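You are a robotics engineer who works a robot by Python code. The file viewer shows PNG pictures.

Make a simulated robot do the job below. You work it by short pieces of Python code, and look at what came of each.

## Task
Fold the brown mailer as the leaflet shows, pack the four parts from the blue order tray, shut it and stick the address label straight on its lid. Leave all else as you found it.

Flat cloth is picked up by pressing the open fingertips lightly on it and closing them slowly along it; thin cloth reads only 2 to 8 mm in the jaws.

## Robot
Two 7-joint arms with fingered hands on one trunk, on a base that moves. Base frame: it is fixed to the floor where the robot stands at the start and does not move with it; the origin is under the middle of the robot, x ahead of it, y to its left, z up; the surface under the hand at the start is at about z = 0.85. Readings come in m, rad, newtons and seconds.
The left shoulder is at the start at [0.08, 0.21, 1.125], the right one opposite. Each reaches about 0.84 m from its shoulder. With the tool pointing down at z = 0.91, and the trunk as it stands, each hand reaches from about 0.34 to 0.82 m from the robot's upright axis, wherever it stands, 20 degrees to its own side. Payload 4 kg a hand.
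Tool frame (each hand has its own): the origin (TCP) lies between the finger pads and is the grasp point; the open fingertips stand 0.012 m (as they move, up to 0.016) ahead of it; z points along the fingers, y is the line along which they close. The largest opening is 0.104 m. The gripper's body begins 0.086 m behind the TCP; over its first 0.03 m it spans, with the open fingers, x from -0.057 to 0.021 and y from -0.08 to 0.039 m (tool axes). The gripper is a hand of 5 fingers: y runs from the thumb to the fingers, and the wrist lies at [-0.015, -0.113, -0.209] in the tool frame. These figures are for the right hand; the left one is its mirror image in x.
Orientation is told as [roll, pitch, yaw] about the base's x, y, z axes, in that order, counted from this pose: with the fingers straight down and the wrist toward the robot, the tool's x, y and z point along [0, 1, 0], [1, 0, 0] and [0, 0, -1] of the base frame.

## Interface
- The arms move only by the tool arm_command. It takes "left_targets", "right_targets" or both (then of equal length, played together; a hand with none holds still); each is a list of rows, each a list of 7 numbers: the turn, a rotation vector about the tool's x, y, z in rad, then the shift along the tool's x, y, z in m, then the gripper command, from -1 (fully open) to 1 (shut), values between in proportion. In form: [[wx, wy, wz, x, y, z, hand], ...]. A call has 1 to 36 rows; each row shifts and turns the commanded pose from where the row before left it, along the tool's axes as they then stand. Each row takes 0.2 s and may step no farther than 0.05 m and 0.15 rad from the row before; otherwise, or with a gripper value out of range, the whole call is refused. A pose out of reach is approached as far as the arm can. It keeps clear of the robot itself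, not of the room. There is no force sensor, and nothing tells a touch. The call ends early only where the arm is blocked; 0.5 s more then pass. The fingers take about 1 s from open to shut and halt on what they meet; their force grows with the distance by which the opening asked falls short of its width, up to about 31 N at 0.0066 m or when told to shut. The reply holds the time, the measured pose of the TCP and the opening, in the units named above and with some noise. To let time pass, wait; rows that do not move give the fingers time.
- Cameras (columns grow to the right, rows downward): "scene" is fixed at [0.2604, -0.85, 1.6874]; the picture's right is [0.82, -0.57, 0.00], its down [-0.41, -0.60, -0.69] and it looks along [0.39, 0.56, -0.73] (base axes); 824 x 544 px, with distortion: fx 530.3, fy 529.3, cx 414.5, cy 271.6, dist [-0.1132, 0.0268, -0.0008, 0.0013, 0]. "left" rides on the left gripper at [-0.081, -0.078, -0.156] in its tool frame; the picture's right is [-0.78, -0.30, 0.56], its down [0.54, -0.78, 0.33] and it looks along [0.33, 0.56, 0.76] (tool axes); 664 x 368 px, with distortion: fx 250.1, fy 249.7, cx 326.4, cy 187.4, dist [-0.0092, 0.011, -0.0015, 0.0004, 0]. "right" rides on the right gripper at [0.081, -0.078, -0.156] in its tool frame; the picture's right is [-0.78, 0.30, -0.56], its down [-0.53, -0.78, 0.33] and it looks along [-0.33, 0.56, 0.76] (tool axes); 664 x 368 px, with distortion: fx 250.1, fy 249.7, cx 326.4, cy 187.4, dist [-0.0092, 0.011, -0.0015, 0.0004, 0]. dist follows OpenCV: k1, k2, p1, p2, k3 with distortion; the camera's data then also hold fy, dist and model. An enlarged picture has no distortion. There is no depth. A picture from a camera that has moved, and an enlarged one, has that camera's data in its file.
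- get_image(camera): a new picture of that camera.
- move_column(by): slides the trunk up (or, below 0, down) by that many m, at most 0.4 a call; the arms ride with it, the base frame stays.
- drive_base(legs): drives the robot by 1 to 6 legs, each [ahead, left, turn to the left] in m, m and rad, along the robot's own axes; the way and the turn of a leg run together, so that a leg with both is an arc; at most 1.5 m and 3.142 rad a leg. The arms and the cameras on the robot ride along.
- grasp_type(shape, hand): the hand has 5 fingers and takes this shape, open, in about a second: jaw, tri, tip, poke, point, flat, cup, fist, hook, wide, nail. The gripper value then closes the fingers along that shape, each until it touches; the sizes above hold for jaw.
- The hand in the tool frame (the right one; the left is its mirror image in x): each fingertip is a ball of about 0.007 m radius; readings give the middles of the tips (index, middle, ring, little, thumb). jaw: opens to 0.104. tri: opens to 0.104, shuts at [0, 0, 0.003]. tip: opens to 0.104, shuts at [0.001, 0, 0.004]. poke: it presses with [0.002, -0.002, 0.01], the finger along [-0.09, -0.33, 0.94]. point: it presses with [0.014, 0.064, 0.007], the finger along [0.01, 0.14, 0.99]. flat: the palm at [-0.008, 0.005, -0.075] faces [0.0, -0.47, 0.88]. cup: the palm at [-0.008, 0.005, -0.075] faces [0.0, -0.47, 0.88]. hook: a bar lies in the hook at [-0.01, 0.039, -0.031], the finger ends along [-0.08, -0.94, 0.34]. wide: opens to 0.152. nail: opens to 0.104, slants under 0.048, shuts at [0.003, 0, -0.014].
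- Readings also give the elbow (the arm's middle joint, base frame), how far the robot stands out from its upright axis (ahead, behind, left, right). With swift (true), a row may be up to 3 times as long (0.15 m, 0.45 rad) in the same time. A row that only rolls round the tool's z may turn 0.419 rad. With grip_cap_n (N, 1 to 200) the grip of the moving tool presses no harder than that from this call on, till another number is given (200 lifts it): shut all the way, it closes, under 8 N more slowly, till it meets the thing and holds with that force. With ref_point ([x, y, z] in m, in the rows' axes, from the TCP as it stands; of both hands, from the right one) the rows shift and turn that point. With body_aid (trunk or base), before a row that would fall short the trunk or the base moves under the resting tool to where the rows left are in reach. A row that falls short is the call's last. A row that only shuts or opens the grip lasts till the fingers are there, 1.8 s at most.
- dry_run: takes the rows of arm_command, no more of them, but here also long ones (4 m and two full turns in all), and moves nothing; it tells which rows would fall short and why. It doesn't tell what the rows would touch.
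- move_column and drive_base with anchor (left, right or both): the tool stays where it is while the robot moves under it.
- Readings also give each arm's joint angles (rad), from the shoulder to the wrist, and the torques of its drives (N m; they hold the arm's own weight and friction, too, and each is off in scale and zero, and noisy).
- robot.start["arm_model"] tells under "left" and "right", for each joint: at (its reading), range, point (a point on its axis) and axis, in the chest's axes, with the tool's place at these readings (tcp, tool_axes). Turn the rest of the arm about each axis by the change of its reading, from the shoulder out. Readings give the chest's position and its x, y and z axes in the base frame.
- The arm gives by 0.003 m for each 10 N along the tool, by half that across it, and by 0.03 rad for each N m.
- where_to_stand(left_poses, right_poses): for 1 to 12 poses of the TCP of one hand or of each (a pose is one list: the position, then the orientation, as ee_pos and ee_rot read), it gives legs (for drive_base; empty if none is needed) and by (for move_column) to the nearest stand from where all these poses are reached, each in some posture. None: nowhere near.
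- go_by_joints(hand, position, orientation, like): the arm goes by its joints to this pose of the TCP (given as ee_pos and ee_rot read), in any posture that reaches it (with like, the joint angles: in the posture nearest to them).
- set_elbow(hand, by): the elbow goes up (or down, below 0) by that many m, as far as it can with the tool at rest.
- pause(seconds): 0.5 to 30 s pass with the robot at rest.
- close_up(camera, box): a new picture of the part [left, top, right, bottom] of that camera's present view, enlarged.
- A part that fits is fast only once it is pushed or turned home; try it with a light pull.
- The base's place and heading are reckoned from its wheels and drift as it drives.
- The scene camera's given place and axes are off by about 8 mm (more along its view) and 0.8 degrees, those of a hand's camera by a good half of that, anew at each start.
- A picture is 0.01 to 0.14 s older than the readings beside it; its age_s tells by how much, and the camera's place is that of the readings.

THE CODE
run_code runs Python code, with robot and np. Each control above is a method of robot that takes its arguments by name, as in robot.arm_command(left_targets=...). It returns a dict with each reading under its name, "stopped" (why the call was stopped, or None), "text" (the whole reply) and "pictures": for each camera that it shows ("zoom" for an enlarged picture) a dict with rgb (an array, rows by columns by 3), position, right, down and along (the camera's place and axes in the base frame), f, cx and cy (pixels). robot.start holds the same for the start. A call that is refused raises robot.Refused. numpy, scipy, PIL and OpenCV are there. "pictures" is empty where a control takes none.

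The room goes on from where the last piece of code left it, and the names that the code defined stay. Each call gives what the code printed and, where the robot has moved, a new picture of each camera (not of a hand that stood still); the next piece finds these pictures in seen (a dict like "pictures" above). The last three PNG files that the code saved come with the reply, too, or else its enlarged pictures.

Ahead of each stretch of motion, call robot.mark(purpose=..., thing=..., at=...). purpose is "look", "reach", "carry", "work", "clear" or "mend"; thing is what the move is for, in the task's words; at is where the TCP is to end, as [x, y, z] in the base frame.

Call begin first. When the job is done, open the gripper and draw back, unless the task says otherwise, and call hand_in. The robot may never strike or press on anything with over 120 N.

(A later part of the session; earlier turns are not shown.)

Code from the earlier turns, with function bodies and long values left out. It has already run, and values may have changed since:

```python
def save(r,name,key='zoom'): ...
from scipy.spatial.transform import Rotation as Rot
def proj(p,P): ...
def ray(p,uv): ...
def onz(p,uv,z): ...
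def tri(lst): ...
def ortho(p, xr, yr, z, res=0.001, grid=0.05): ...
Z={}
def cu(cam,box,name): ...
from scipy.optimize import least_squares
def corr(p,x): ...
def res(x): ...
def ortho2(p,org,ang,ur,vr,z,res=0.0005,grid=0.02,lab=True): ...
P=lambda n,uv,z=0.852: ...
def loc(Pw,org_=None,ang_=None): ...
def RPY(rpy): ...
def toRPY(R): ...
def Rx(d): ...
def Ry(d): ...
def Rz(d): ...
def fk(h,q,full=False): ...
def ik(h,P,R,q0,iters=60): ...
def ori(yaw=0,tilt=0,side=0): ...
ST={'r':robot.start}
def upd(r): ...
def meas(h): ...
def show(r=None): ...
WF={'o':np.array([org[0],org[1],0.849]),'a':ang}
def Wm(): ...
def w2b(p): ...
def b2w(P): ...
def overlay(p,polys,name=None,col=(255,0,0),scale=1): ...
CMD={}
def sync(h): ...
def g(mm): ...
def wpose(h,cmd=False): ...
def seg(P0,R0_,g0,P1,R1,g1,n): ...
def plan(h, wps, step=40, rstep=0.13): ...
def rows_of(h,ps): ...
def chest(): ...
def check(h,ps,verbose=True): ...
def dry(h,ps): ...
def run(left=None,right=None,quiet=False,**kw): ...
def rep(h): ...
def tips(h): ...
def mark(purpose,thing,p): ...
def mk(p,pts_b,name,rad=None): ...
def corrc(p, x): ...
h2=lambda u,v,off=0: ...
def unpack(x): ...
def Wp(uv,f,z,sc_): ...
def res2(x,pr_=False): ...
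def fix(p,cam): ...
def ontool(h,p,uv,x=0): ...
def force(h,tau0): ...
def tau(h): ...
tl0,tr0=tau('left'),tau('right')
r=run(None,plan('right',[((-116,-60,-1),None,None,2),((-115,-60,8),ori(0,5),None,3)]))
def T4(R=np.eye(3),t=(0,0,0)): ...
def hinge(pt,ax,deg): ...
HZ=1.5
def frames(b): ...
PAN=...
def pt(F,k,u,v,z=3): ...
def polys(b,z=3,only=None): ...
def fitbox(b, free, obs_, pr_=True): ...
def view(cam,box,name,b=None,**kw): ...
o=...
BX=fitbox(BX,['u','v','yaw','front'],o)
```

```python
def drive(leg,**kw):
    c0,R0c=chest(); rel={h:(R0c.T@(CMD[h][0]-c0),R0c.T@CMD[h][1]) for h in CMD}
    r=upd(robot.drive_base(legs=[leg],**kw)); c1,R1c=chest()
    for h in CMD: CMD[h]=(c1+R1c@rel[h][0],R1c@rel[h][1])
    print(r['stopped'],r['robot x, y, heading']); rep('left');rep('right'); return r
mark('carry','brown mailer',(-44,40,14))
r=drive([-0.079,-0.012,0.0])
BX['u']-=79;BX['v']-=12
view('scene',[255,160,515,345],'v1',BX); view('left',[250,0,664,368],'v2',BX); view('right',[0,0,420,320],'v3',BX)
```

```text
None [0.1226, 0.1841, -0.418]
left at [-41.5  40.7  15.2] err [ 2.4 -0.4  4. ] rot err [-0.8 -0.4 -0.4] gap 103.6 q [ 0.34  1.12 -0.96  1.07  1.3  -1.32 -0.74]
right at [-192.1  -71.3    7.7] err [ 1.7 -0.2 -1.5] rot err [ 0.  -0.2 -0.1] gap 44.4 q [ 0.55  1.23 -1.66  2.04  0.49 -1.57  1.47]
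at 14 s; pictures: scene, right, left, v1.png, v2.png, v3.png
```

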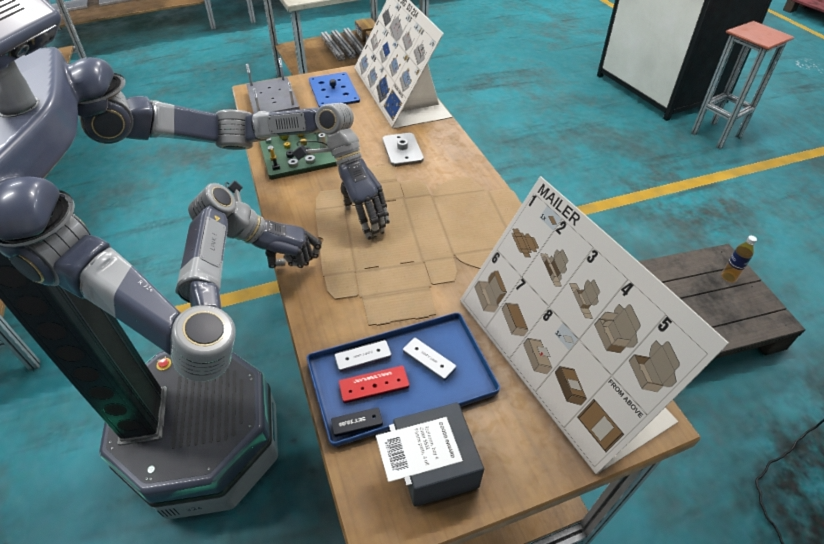

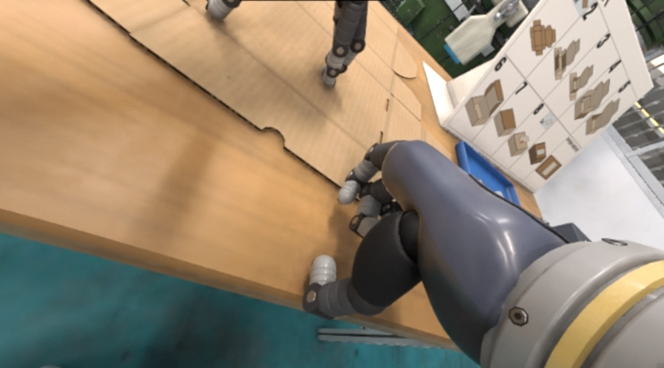

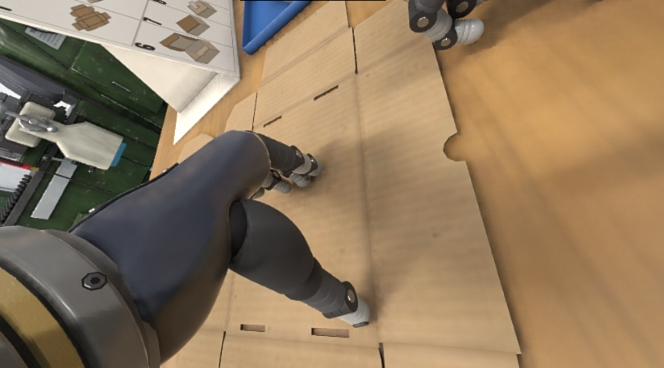

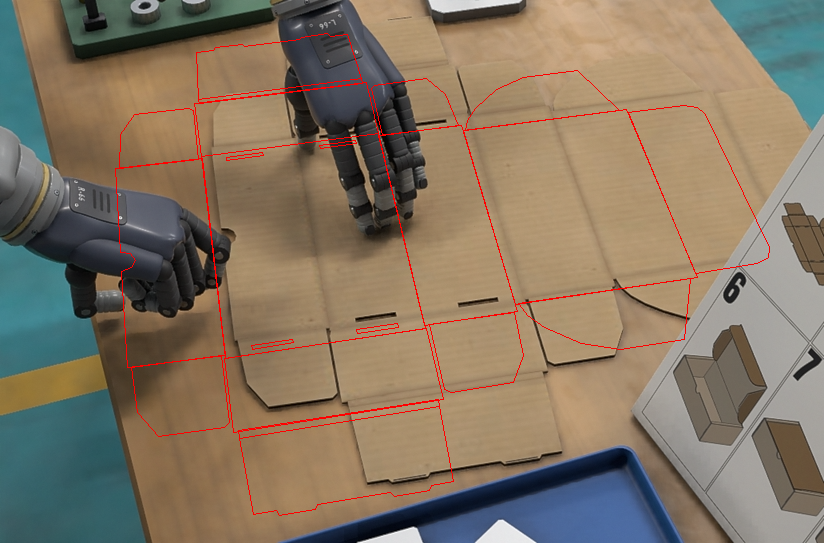

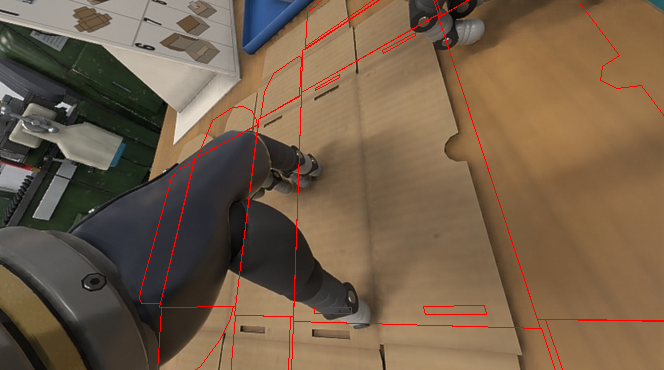

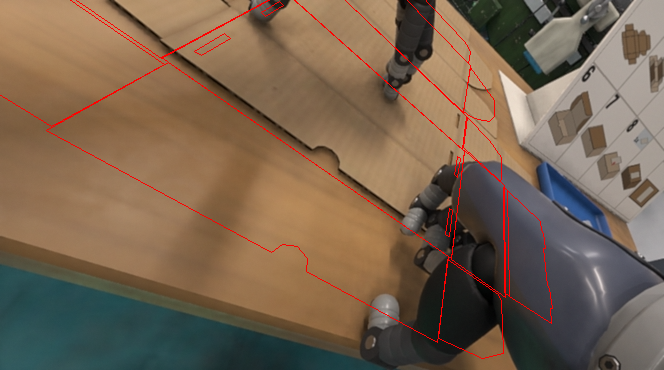

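```python
BX['u']+=79;BX['v']+=12;BX['front']=0
view('left',[200,230,540,368],'v2',BX); view('left',[220,0,520,170],'v4',BX); view('right',[100,0,420,180],'v3',BX)
o=[(Z['v1'],(563,452),'iR',(68.4,-262)),(Z['v1'],(367,481),'iR',(-68.4,-262)),(Z['v1'],(616,354),'ebR',(127.5,-182.3)),(Z['v1'],(268,405),'efR',(-127,-182.3)),(Z['v1'],(235,341),'front',(-145.3,-112.5)),(Z['v1'],(430,122),'base',(39.3,109)),(Z['v1'],(376,316),'base',(-39.3,-109))]
bs=fitbox(BX,['u','v','yaw'],o)
```

```text
{'u': 4.8, 'v': -0.1, 'yaw': 0.2} res [1.9 0.2 0.9 1.6 1.  1.  0.4]
at 14 s; pictures: v2.png, v4.png, v3.png
```

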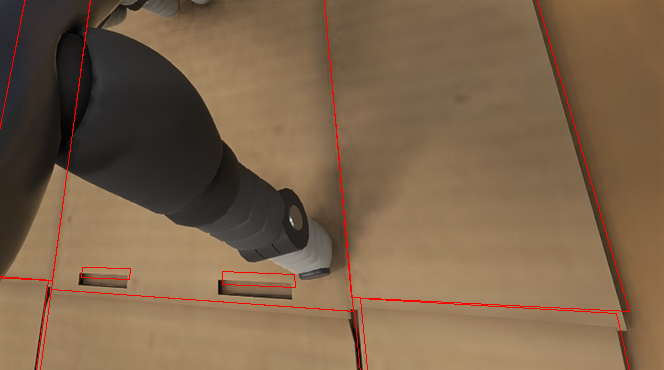

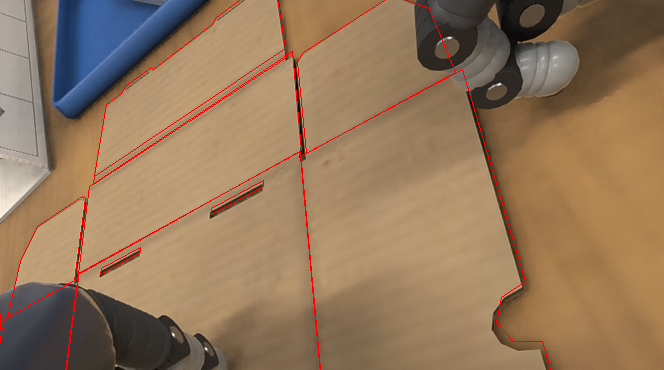

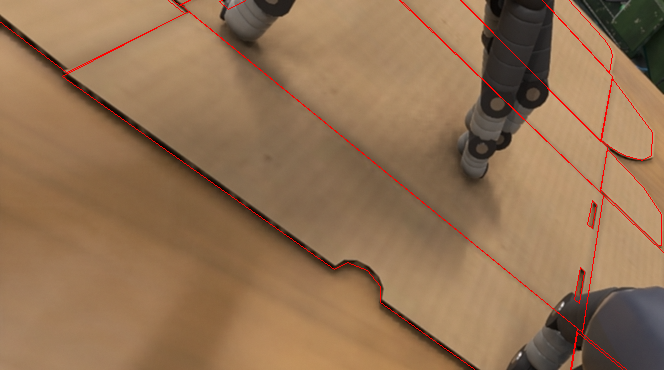

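```python
BX=dict(bs); BX['v']=0.5
def tcp(R,tip,target): return np.array(target,float)-R@np.array(tip,float)
IL=(-6.4,59.1,2.8); ML=(12,59.1,4.4); IR=(0.7,57.6,3.0)
RL=ori(0,-5); RR=ori(0,-5)
aL=tcp(RL,ML,(90,225,7.2)); aR=tcp(RR,IR,(90,-222,6.5))
mark('reach','side panels of the brown mailer',aL)
CMD['left']=(CMD['left'][0]+Wm()@np.array([1.2,-0.3,0])/1000,CMD['left'][1])
pl=plan('left',[((-40,48,40),None,None,2),(aL+[0,0,30],RL,None,10),(aL+[0,0,8],None,None,1),(aL,None,None,2)])
pr=plan('right',[((-185,-78,35),None,None,2),(aR+[-10,0,35],RR,-1,10),(aR+[0,0,8],None,None,1),(aR,None,None,2)])
check('left',pl);check('right',pr)
r=run(pl,pr); print(tips('left').round(1),tips('right').round(1))
view('scene',[295,150,535,345],'v1',BX)
```

```text
left ik worst 0.0 end q [ 0.49  1.19 -1.02  1.04  0.75 -1.28  0.37]
right ik worst 0.0001 end q [ 0.54  1.38 -1.4   1.02  1.05 -1.11  0.52]
left at [ 34.3 210.4  18.8] err [ 2.8 -2.6  2.1] rot err [-0.7 -0.4 -0.4] gap 103.9 q [ 0.5   1.17 -0.99  1.06  0.74 -1.29  0.36]
right at [  33.9 -223.5   13.9] err [ 1.  -0.8 -0.6] rot err [ 0.1  0.  -0.2] gap 91.2 q [ 0.55  1.36 -1.38  1.05  1.03 -1.13  0.52]
[[ 92.9 203.5  11.3]
 [ 92.3 221.    9.5]
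 [ 94.7 237.8  13.2]
 [ 93.1 253.3  32.8]
 [-24.4 210.9  21.7]] [[  91.7 -223.2    7.2]
 [  33.7 -232.6   61.2]
 [  31.8 -248.5   69.9]
 [  31.  -259.2   76.6]
 [ -25.8 -222.8   18.6]]
at 18 s; pictures: scene, right, left, v1.png
```

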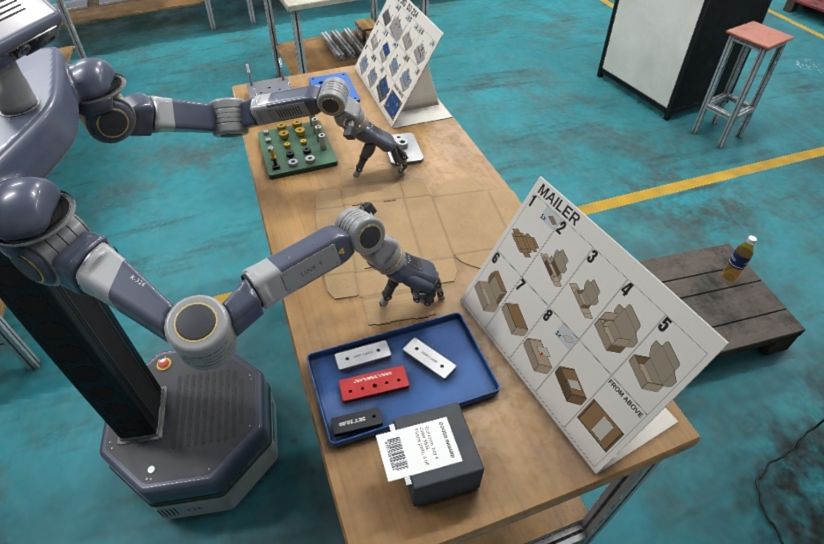

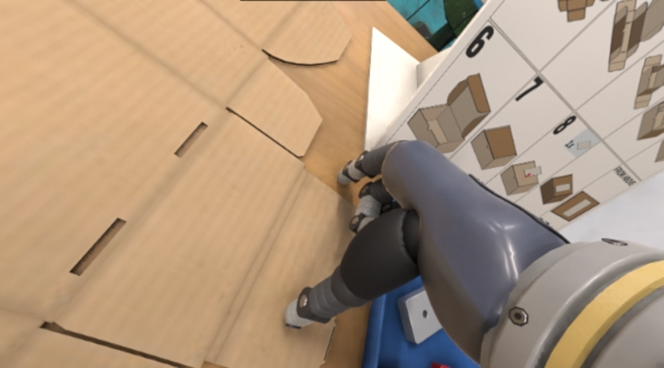

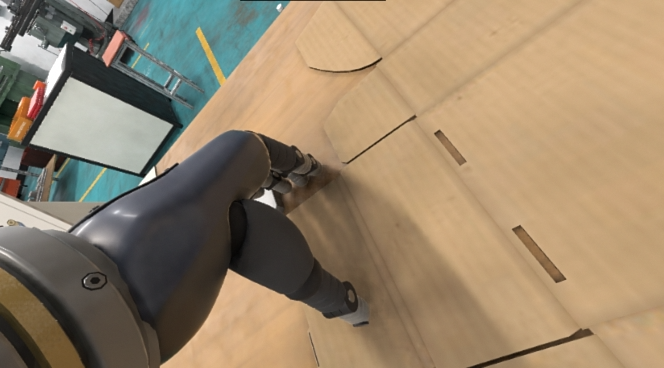

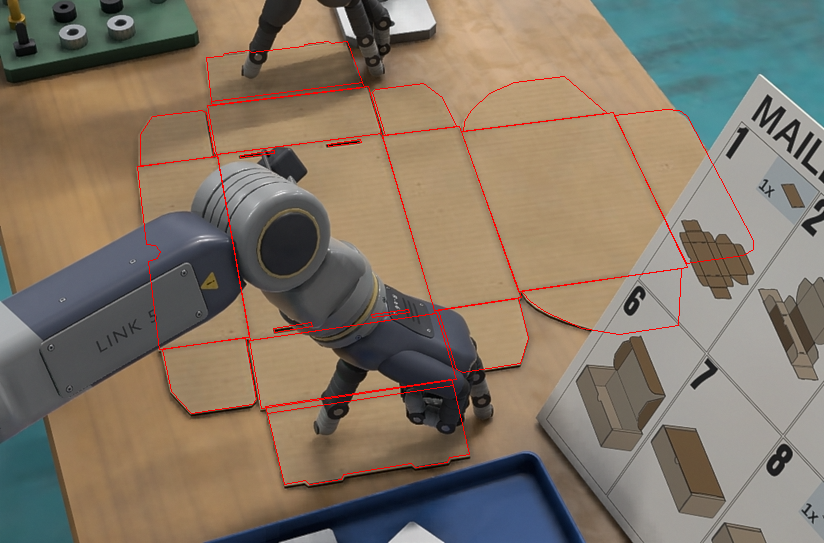

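```python
sync('left'); sync('right')
aL=tcp(RL,ML,(87,222,6.8)); aR=tcp(RR,IR,(87,-223,6.5))
d=np.array([-124-7,-19,0])
mark('carry','brown mailer',aR+d)
ss=[0.04,0.12,0.25,0.4,0.55,0.7,0.83,0.93,1.0]
pl=plan('left',[(aL,RL,None,1)]+[(aL+d*s,None,None,1) for s in ss]); pr=plan('right',[(aR,RR,None,1)]+[(aR+d*s,None,None,1) for s in ss])
r=run(pl,pr); print(tips('left').round(1),tips('right').round(1))
BX['u']-=124; BX['v']-=18
view('scene',[240,160,500,355],'v1',BX); view('left',[250,0,664,368],'v2',BX); view('right',[0,0,420,368],'v3',BX)
```

```text
left at [-102.1  190.3   17.2] err [ 0.4 -0.7  0.9] rot err [-0.1 -0.4  0.2] gap 103.4 q [ 0.78  0.94 -1.12  1.72  0.61 -1.55  0.58]
right at [-100.7 -243.8   16.5] err [ 0.4 -1.1  2. ] rot err [ 0.2 -0.4 -0.3] gap 90.0 q [ 0.96  1.29 -1.48  1.7   0.92 -1.26  0.76]
[[ -43.8  184.5    9.8]
 [ -44.2  201.5    8.1]
 [ -41.9  218.3   11.9]
 [ -43.7  233.5   31.7]
 [-160.8  190.2   20. ]] [[ -52.2 -242.9    8.5]
 [-101.3 -253.1   63.8]
 [-103.3 -269.    72.4]
 [-104.1 -279.7   79.1]
 [-160.4 -243.    20.7]]
at 24 s; pictures: scene, right, left, v1.png, v2.png, v3.png
```

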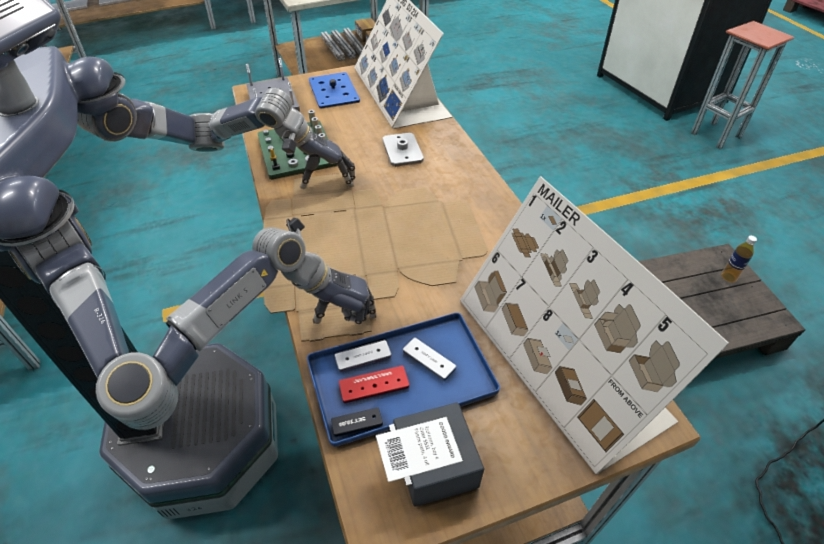

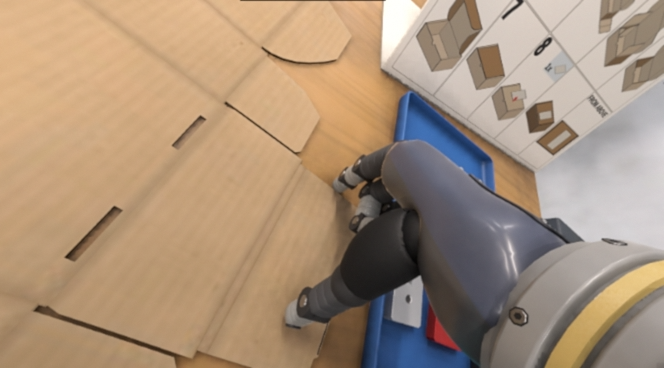

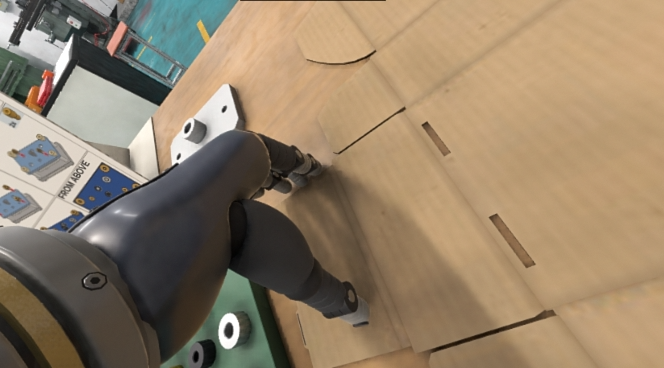

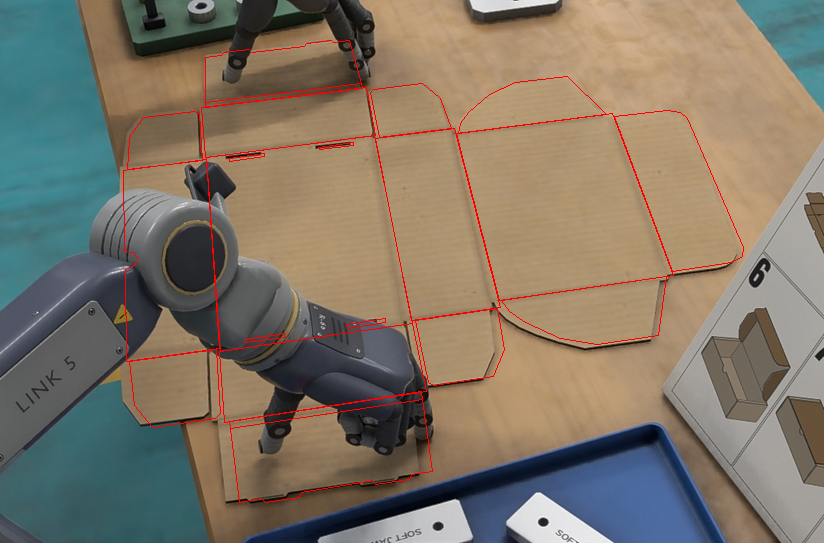

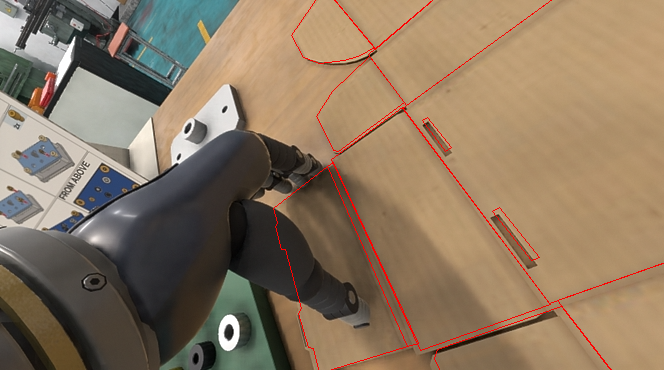

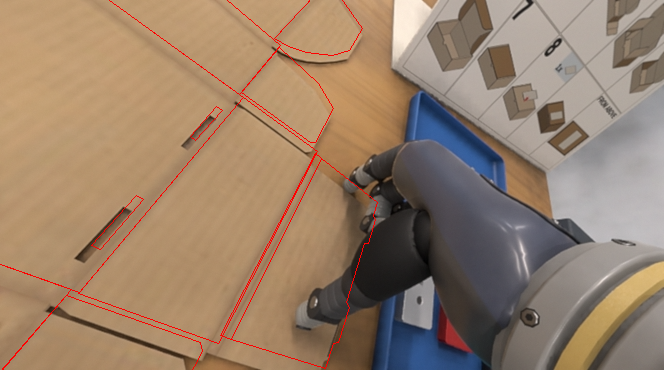

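```python
o=[(Z['v1'],(226,501),'iR',(-68.4,-262)),(Z['v1'],(484,378),'ebR',(127.5,-182.3)),(Z['v1'],(141,424),'efR',(-127,-182.3)),(Z['v1'],(335,144),'base',(39.3,109)),(Z['v1'],(245,155),'base',(-39.3,109)),(Z['v1'],(206,56),'iL',(-68.4,262)),(Z['v1'],(653,340),'wR',(261,-166.7)),(Z['v1'],(121,169),'front',(-145.3,112.5))]
bs=fitbox(BX,['u','v','yaw'],o)
o=[(Z['v3'],(104,234),'base',(-39.3,-109)),(Z['v3'],(198,132),'base',(39.3,-109)),(Z['v3'],(50,308),'base',(-76,-113.5)),(Z['v3'],(236,102),'base',(76.5,-113.5))]
br=fitbox(BX,['u','v','yaw'],o)
o=[(Z['v2'],(513,241),'base',(-39.3,109)),(Z['v2'],(437,139),'base',(39.3,109)),(Z['v2'],(554,313),'base',(-76,113.5)),(Z['v2'],(405,109),'base',(76.5,113.5))]
bl=fitbox(BX,['u','v','yaw'],o)
def onw(p,uv,z): return b2w(onz(p,uv,WF['o'][2]+z/1000))
for uv in [(84,20),(104,130),(194,480),(206,535)]: print(onw(Z['v1'],uv,0).round(1))
print(ST['r']['right_fingertips'],b2w(chest()[0]))
```

```text
{'u': -123.2, 'v': -15.6, 'yaw': -0.9} res [0.7 0.1 1.2 1.7 0.9 0.6 2.3 1.6]
{'u': -125.6, 'v': -16.8, 'yaw': -0.7} res [0.7 1.5 1.8 1.1]
{'u': -124.3, 'v': -14.7, 'yaw': -0.8} res [0.4 1.  0.9 1.1]
[-302.6  332.1    0. ]
[-282.7  157.7   -0. ]
[-218.  -251.7    0. ]
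[-211.6 -300.9    0. ]
[[0.0011, 0.049, 0.0041], [-0.0091, -0.0043, -0.0471], [-0.025, -0.0069, -0.0556], [-0.0357, -0.0082, -0.0623], [0.0005, -0.0598, 0.0006]] [-639.46761147  -11.44588321  277.9       ]
at 24 s; pictures: none, as the robot has not moved
```

```python
BX.update(u=-124.5,v=-15.7,yaw=-0.8)
def top(p,ur,vr,z,name,res=0.5,grid=20):
    ortho2(p,WF['o'],WF['a'],np.array(ur)/1000,np.array(vr)/1000,WF['o'][2]+z/1000,res=res/1000,grid=grid/1000).save(name)
top(Z['v1'],(-320,-100),(-330,330),0,'o1.png')
top(fix(Z['aa'],'scene'),(-320,-100),(-330,330),0,'o2.png')
```

```text
at 24 s; pictures: o1.png, o2.png
```

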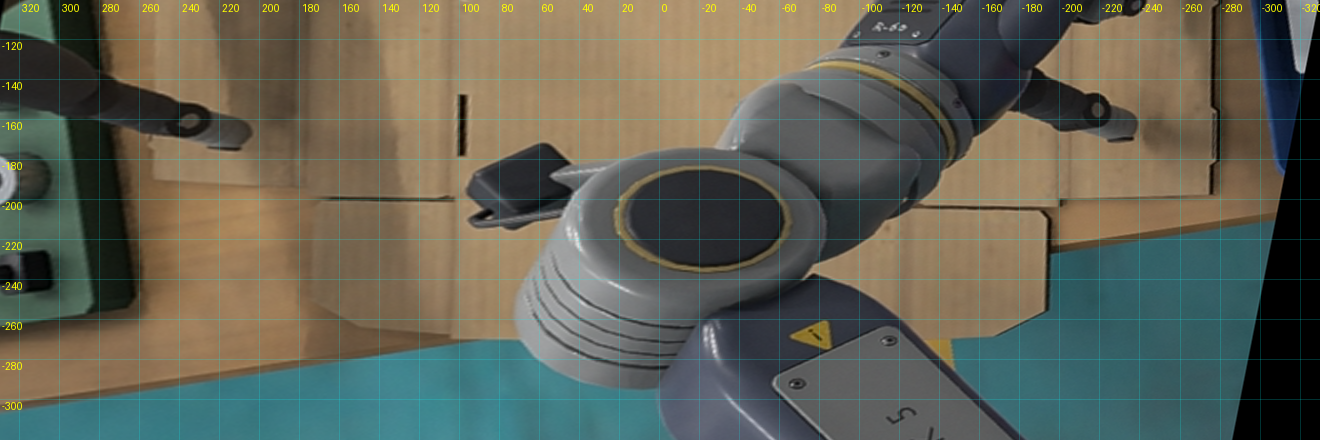

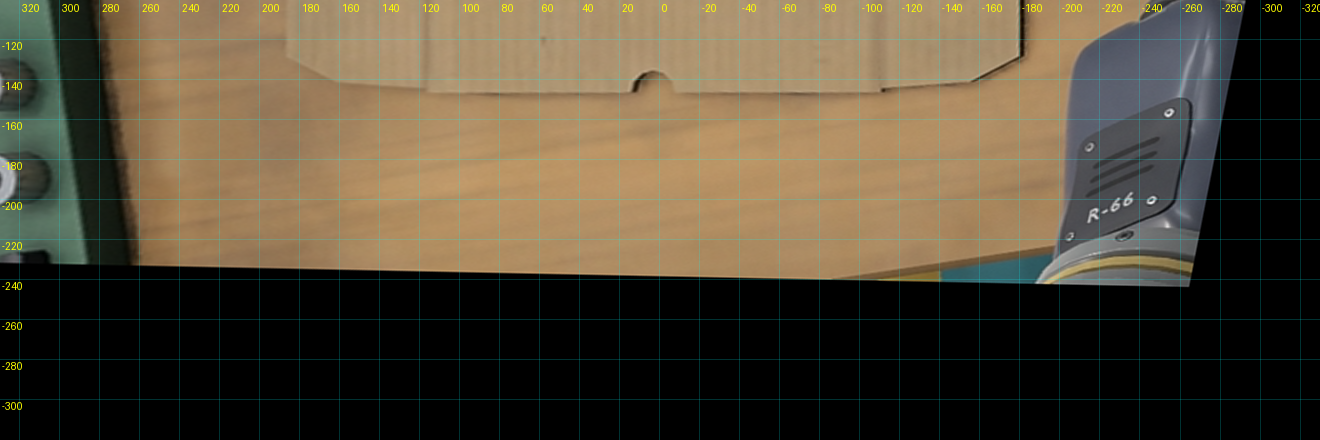

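```python
def B(p,b=None):
    b=b or BX; return Rz(b['yaw'])@np.array(p,float)+[b['u'],b['v'],0]
def BR(R,b=None): return Rz((b or BX)['yaw'])@R
TN=(0.5,-29.8,-13.2)
R28=BR(ori(0,28))
hl=B((40,28,11.5)); RH=BR(ori(-70))
t0=B((-168,-85,-12)); t1=B((-134,-85,-12))
mark('reach','front wall of the brown mailer',tcp(R28,TN,t1))
pL,_=wpose('left',True); pR,_=wpose('right',True)
pl=plan('left',[(pL+[4,0,25],None,None,2),(hl+[0,0,28],RH,None,10),(hl+[0,0,8],None,None,2),(hl,None,None,2)])
pr=plan('right',[(pR+[8,0,30],None,None,2),(tcp(R28,TN,t0+[0,0,35]),R28,g(44),8),(tcp(R28,TN,t0),None,None,3),(tcp(R28,TN,t1),None,None,3)])
check('left',pl);check('right',pr); dry('right',pr)
```

```text
left ik worst 0.0001 end q [ 0.38  1.09 -1.06  1.25  1.28 -1.29 -0.58]
right ik worst 0.0001 end q [ 0.77  0.97 -2.16  2.21 -0.38 -1.63  1.64]
right dry: every row is in reach
right fingertips at the last pose, as now bent (base frame): [[0.511, -0.081, 0.858], [0.442, -0.06, 0.878], [0.429, -0.072, 0.883], [0.421, -0.08, 0.889], [0.421, -0.041, 0.809]]
at 26 s; pictures: scene
```

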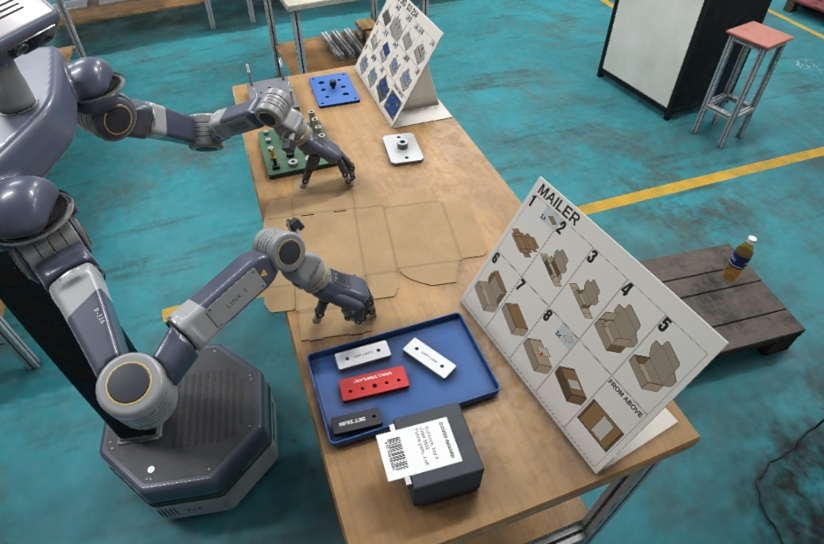

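```python
r=run(pl,pr); print(tips('left').round(1),tips('right').round(1))
view('scene',[240,160,440,330],'v1',BX); view('right',[150,120,450,340],'v3',BX)
```

```text
left at [-84.2  12.4  15.3] err [-0.1  0.6  3.8] rot err [-0.7 -0.4 -0.1] gap 103.4 q [ 0.39  1.08 -1.05  1.28  1.27 -1.3  -0.58]
right at [-226.9 -102.2  -10.6] err [ 0.3 -2.4 -0.9] rot err [ 0.3  0.  -0.2] gap 43.8 q [ 0.79  0.96 -2.17  2.22 -0.39 -1.63  1.63]
[[ -70.5  -45.1   13.4]
 [ -54.3  -39.1   13.4]
 [ -38.   -35.7   15.8]
 [ -24.9  -27.3   35.4]
 [-103.3   67.8   12.6]] [[-207.8 -102.2   15.2]
 [-253.  -111.    28.9]
 [-259.5 -126.8   35.2]
 [-264.  -137.4   40.4]
 [-260.7 -100.9  -12.2]]
at 31 s; pictures: scene, right, left, v1.png, v3.png
```

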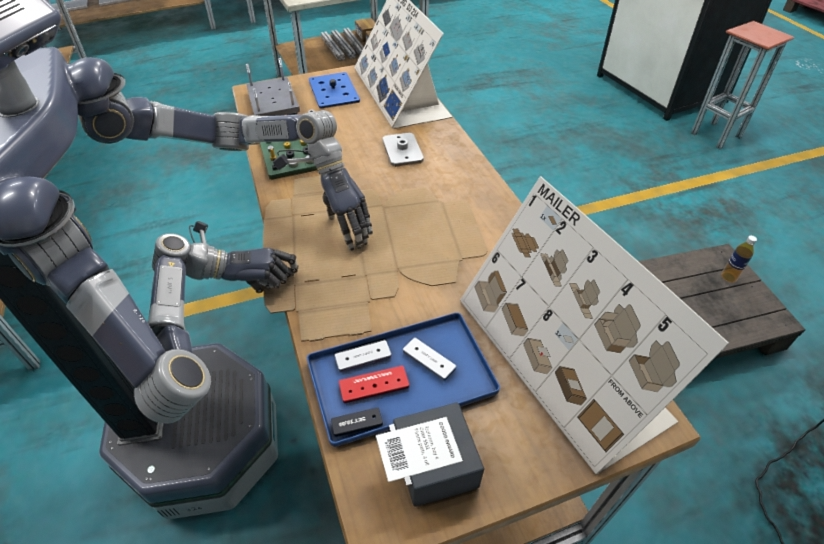

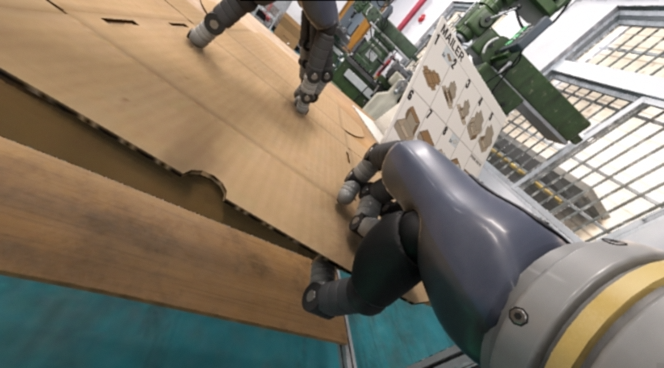

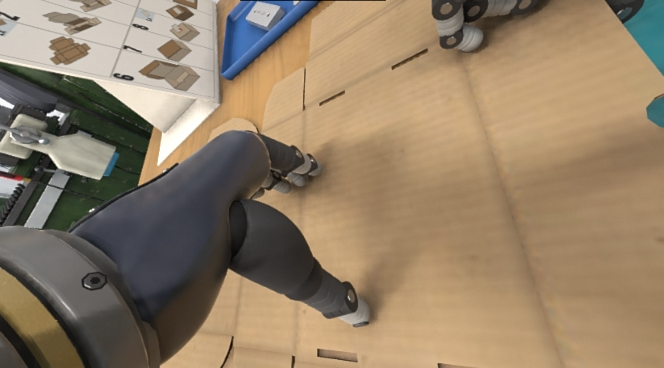

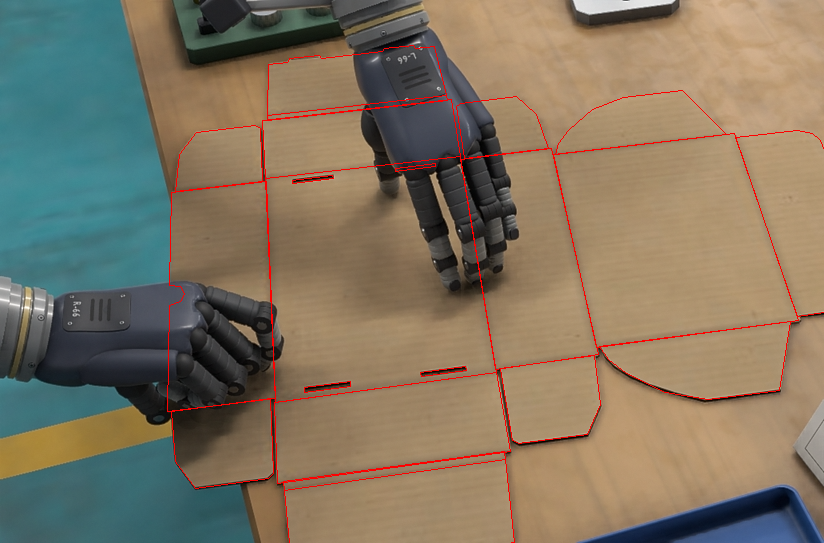

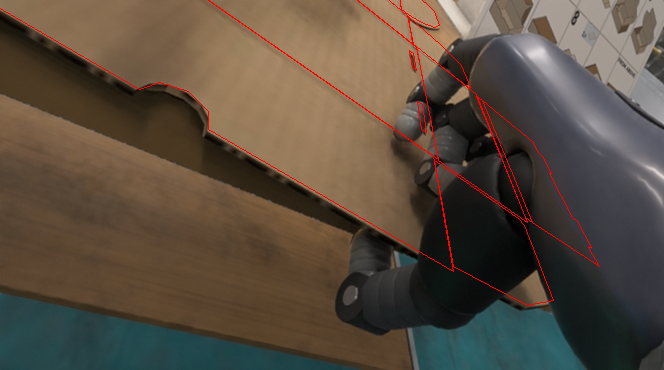

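```python
def fw(th,r=58,v=-85,off=9.5):
    t=np.radians(th); return B((-74.5-r*np.cos(t)-off*np.sin(t),v,1.5+r*np.sin(t)-off*np.cos(t)))
wp=[]
for th in [3,12,24,38,52,66,80,94,106,116,122]:
    s=min(1,max(0,(th-20)/70)); R=BR(ori(0,28-18*s)); wp.append((tcp(R,TN,fw(th,58,-85+30*s)),R,None,1))
mark('work','front wall of the brown mailer',wp[-1][0])
tr0=tau('right')
r=run(None,plan('right',wp)); print(tips('right').round(1),force('right',tr0))
b=dict(BX);b['front']=122
view('scene',[240,160,440,330],'v1',b); view('left',[330,0,664,368],'v2',b)
```

```text
right at [-148.5  -71.5   48.1] err [-3.1 -0.6  0.2] rot err [ 0.1 -0.1  0.3] gap 43.5 q [ 0.5   1.07 -1.4   1.97  0.35 -1.65  1.19]
[[-122.4  -71.3   66.8]
 [-161.1  -80.6   93.7]
 [-165.3  -96.4  101.6]
 [-167.8 -107.1  107.9]
 [-179.6  -69.2   58. ]] [ 7.7  3.5 -0.3]
at 34 s; pictures: scene, right, left, v1.png, v2.png
```

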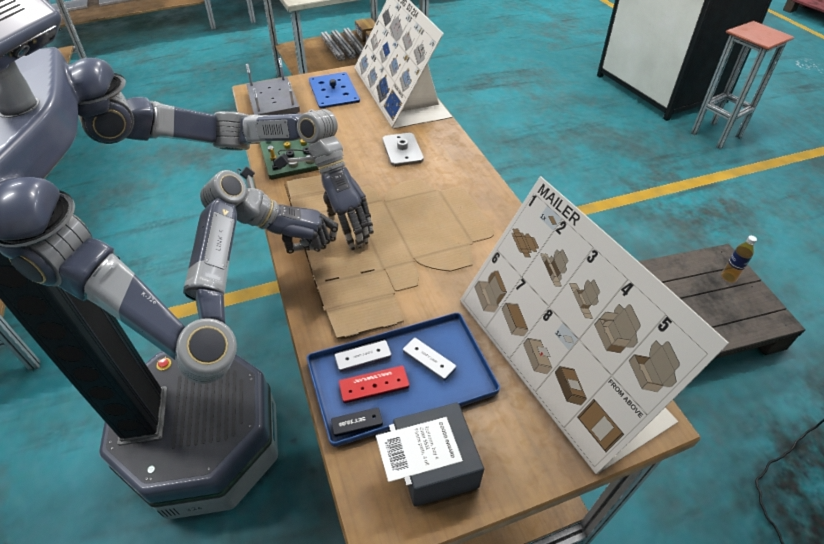

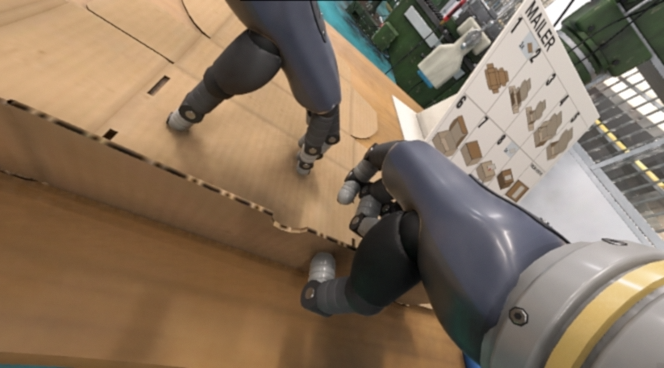

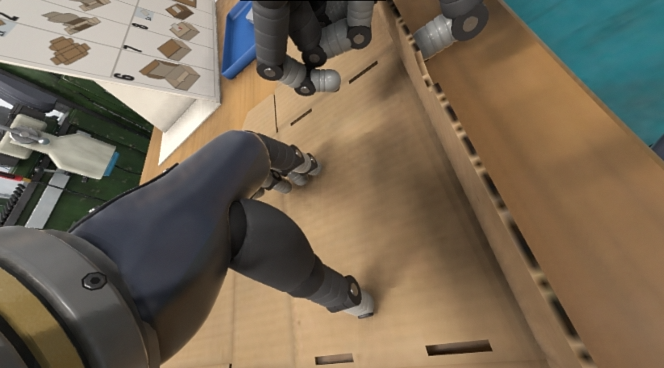

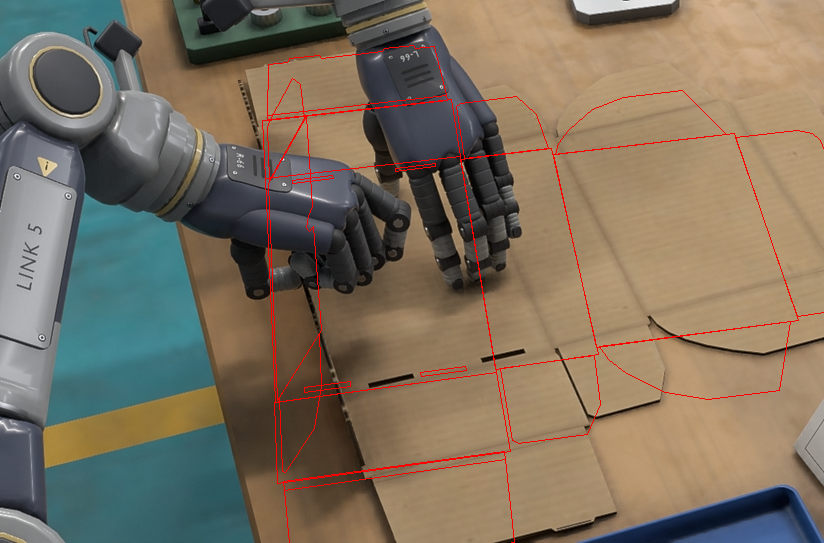

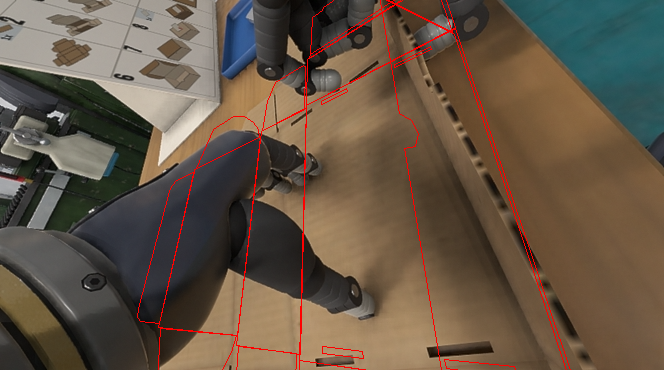

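```python
view('scene',[250,165,510,345],'v1'); view('right',[0,60,380,300],'v3'); view('left',[330,0,664,368],'v2')
print(tips('left').round(1)); rep('left'); print(ST['r']['right_fingertips'],tau('right'),tr0)
```

```text
[[ -70.4  -44.    12.8]
 [ -54.5  -39.5   13.4]
 [ -37.5  -34.8   15.8]
 [ -24.4  -26.7   35.5]
 [-106.1   64.6   12.9]]
left at [-83.6  13.3  15.6] err [0.5 1.5 4.1] rot err [-0.2 -0.5 -0.2] gap 96.4 q [ 0.38  1.09 -1.05  1.27  1.27 -1.3  -0.57]
[[0.0004, 0.029, -0.0138], [-0.0091, -0.0043, -0.0471], [-0.025, -0.0069, -0.0556], [-0.0357, -0.0082, -0.0623], [0.002, -0.0289, -0.0152]] [-1.73  8.72  6.21  1.81 -1.73  1.12  0.2 ] [-1.02  5.15  3.71  4.06 -1.25 -0.08  0.03]
at 34 s; pictures: v1.png, v3.png, v2.png
```

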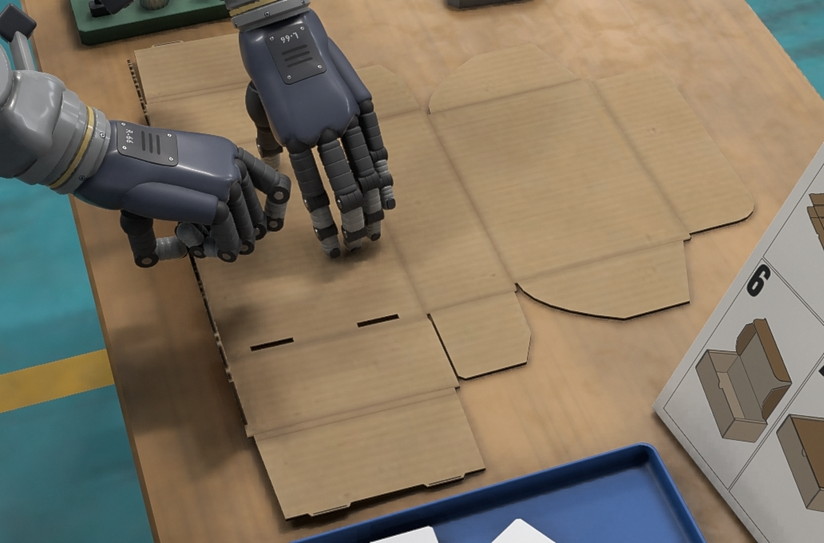

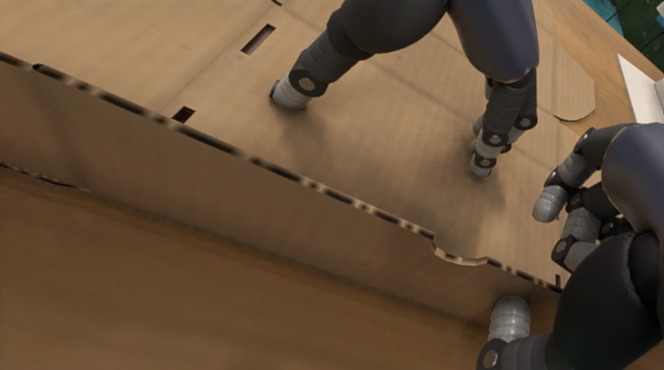

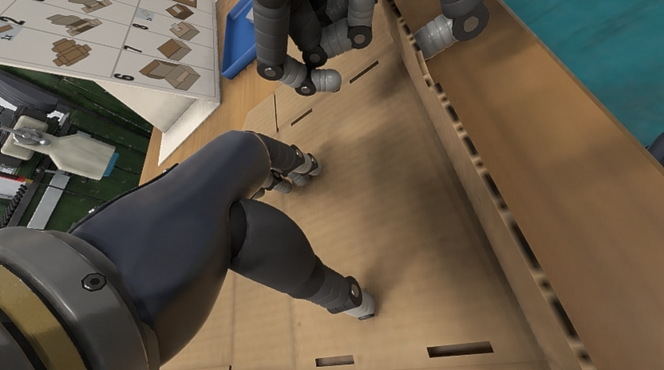

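```python
o=[(Z['v1'],(287,518),'iR',(-68.4,-262)),(Z['v1'],(485,468),'iR',(68.4,-262)),(Z['v1'],(272,343),'base',(-39.3,-109)),(Z['v1'],(378,320),'base',(39.3,-109)),(Z['v1'],(690,301),'wR',(261,-166.7)),(Z['v1'],(135,50),'iL',(-68.4,262)),
(Z['v2'],(459,348),'base',(-39.3,109)),(Z['v2'],(335,360),'base',(39.3,109)),(Z['v3'],(258,38),'base',(39.3,109)),
(Z['v3'],(433,236),'front',(-145.3,10.7,1.5)),(Z['v3'],(488,262),'front',(-145.3,-10.7,1.5)),(Z['v3'],(34,68),'front',(-145.3,112.5,1.5))]
b=dict(BX,front=85); BX=fitbox(b,['u','v','yaw','front'],o)
for n in ('v1','v2','v3'): overlay(Z[n],polys(BX),n+'.png')
```

```text
{'u': -99.7, 'v': -16.3, 'yaw': 8.7, 'front': 86.9} res [ 4.2  2.2  4.4  0.4  1.3  7.5  0.9  1.   2.7  9.8 13.9  7. ]
at 34 s; pictures: v1.png, v2.png, v3.png
```

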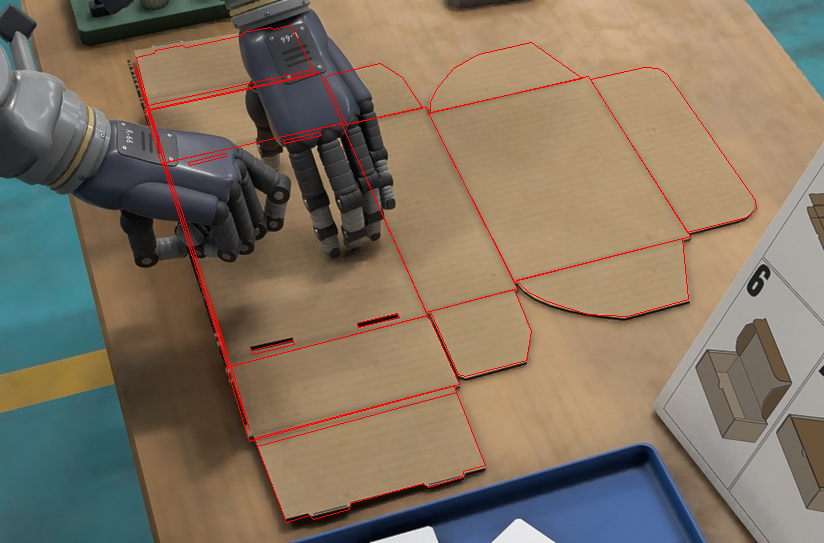

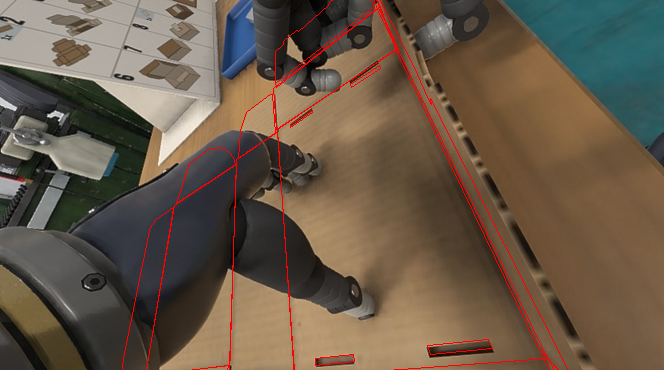

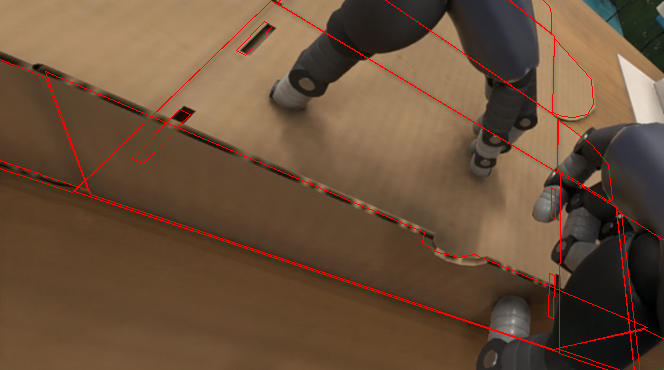

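```python
LOG=[]
_upd=upd
def upd(r): ST['r']=r; LOG.append({k:v for k,v in r.items() if k not in('pictures',)}); return r
LOG.append({k:v for k,v in ST['r'].items() if k!='pictures'})
R=BR(ori(0,10))
mark('work','front wall of the brown mailer',tcp(R,TN,fw(55,58,-35)))
r=run(None,plan('right',[(tcp(R,TN,fw(70,58,-40)),R,None,2),(tcp(R,TN,fw(52,58,-35)),R,None,2)])); print(tips('right').round(1),tau('right'))
view('scene',[250,165,510,345],'v1',BX); view('right',[0,60,380,300],'v3'); view('left',[330,0,664,368],'v2',BX)
```

```text
right at [-179.2  -64.2   33.4] err [ 0.3  0.2 -0.1] rot err [ 0.2 -0.2 -0.1] gap 43.6 q [ 0.61  1.02 -1.5   2.08  0.34 -1.54  1.11]
[[-153.4  -59.9   52.1]
 [-190.2  -75.2   79. ]
 [-191.9  -91.5   86.8]
 [-192.7 -102.5   93.1]
 [-211.7  -68.8   42.3]] [-1.23  6.84  5.3   2.39 -0.74  0.43  0.01]
at 35 s; pictures: scene, right, v1.png, v3.png, v2.png
```

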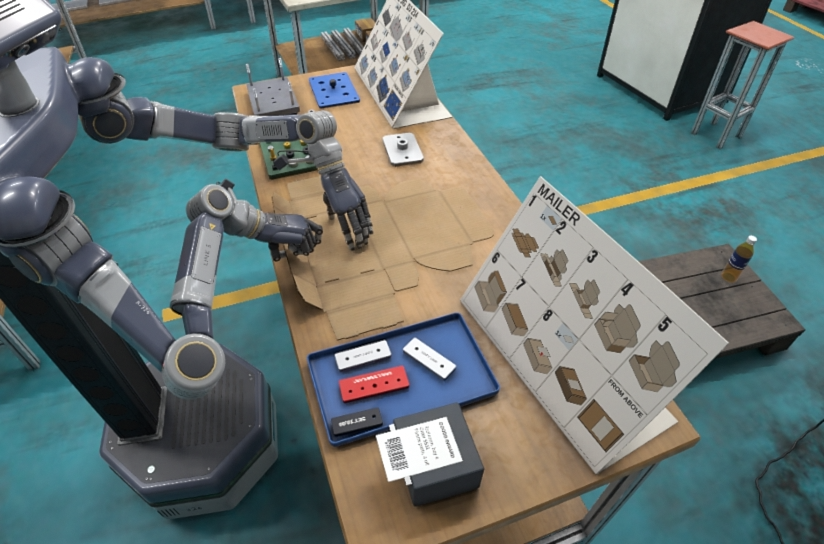

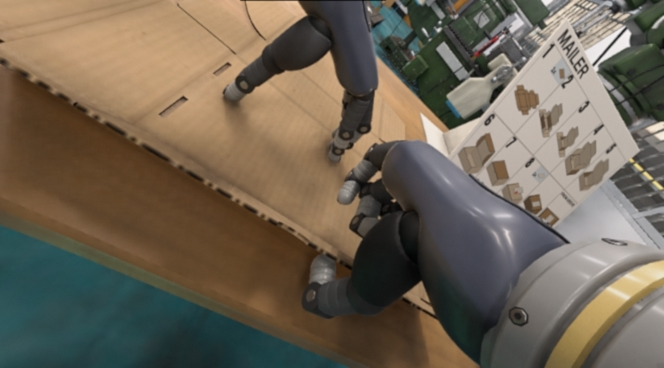

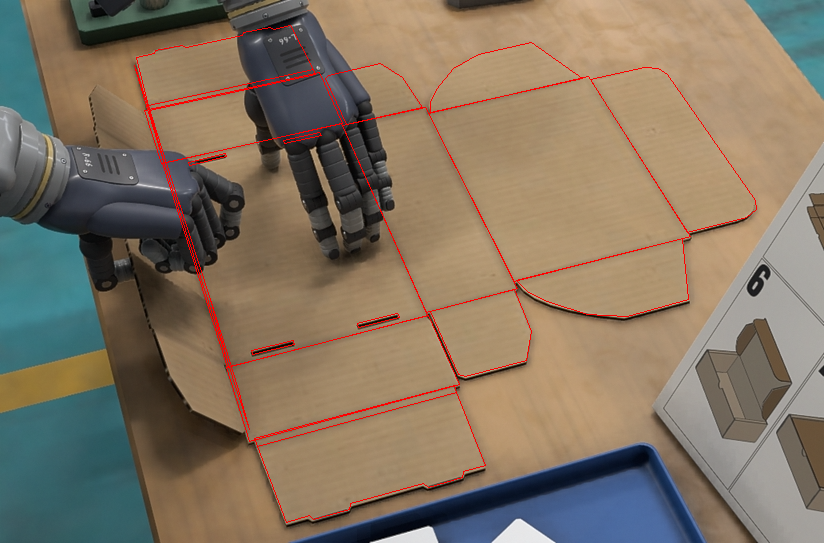

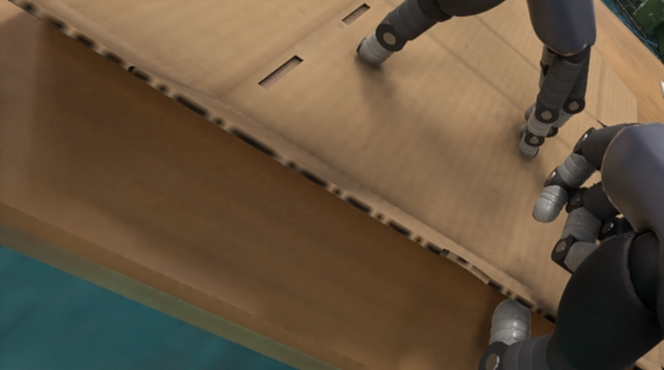

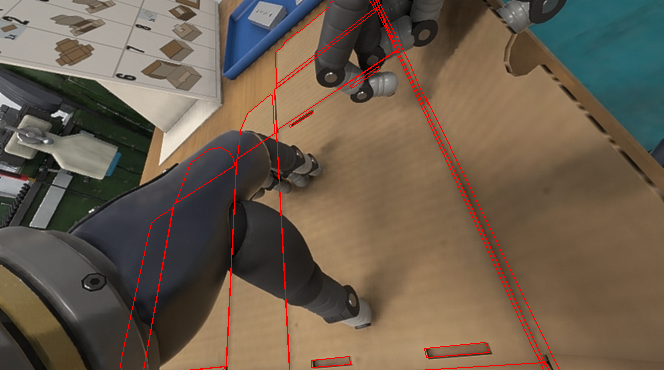

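```python
pL,_=wpose('left',True)
wp=[]
for th in [56,70,85,100,113,125,134,140]:
    s=min(1,max(0,(th-50)/35)); R=BR(ori(0,10)); wp.append((tcp(R,TN,fw(th,57,-40-28*s,10.5)),R,None,1))
mark('work','front wall of the brown mailer',wp[-1][0])
r=run(plan('left',[(pL+[0,0,-5],None,None,2)]),plan('right',wp)); print(tips('left').round(1),tips('right').round(1),tau('right'),tau('left'))
b=dict(BX,front=140)
view('scene',[250,165,510,345],'v1',b); view('left',[330,0,664,368],'v2',b)
```

```text
left at [-83.3  11.8  13.8] err [0.8 0.  7.3] rot err [-1.1 -1.   0.3] gap 95.2 q [ 0.39  1.07 -1.05  1.28  1.27 -1.28 -0.58]
right at [-97.6 -84.5  39.1] err [-2.3  0.4  0.7] rot err [ 0.2 -0.1 -0.1] gap 43.6 q [ 0.6   1.1  -1.38  1.82  0.48 -1.35  0.94]
[[ -68.8  -45.9   12.2]
 [ -52.8  -41.1   11.9]
 [ -36.8  -36.    15.1]
 [ -24.   -27.4   34.8]
 [-102.9   66.    11. ]] [[ -71.8  -80.3   57.8]
 [-108.6  -95.5   84.7]
 [-110.2 -111.9   92.5]
 [-111.1 -122.8   98.9]
 [-128.9  -87.3   48.9]] [-0.83  8.37  5.77  0.81 -1.45  1.02 -0.02] [-0.75  7.74 -0.2   1.51  0.2  -0.83 -0.04]
at 39 s; pictures: scene, right, left, v1.png, v2.png
```

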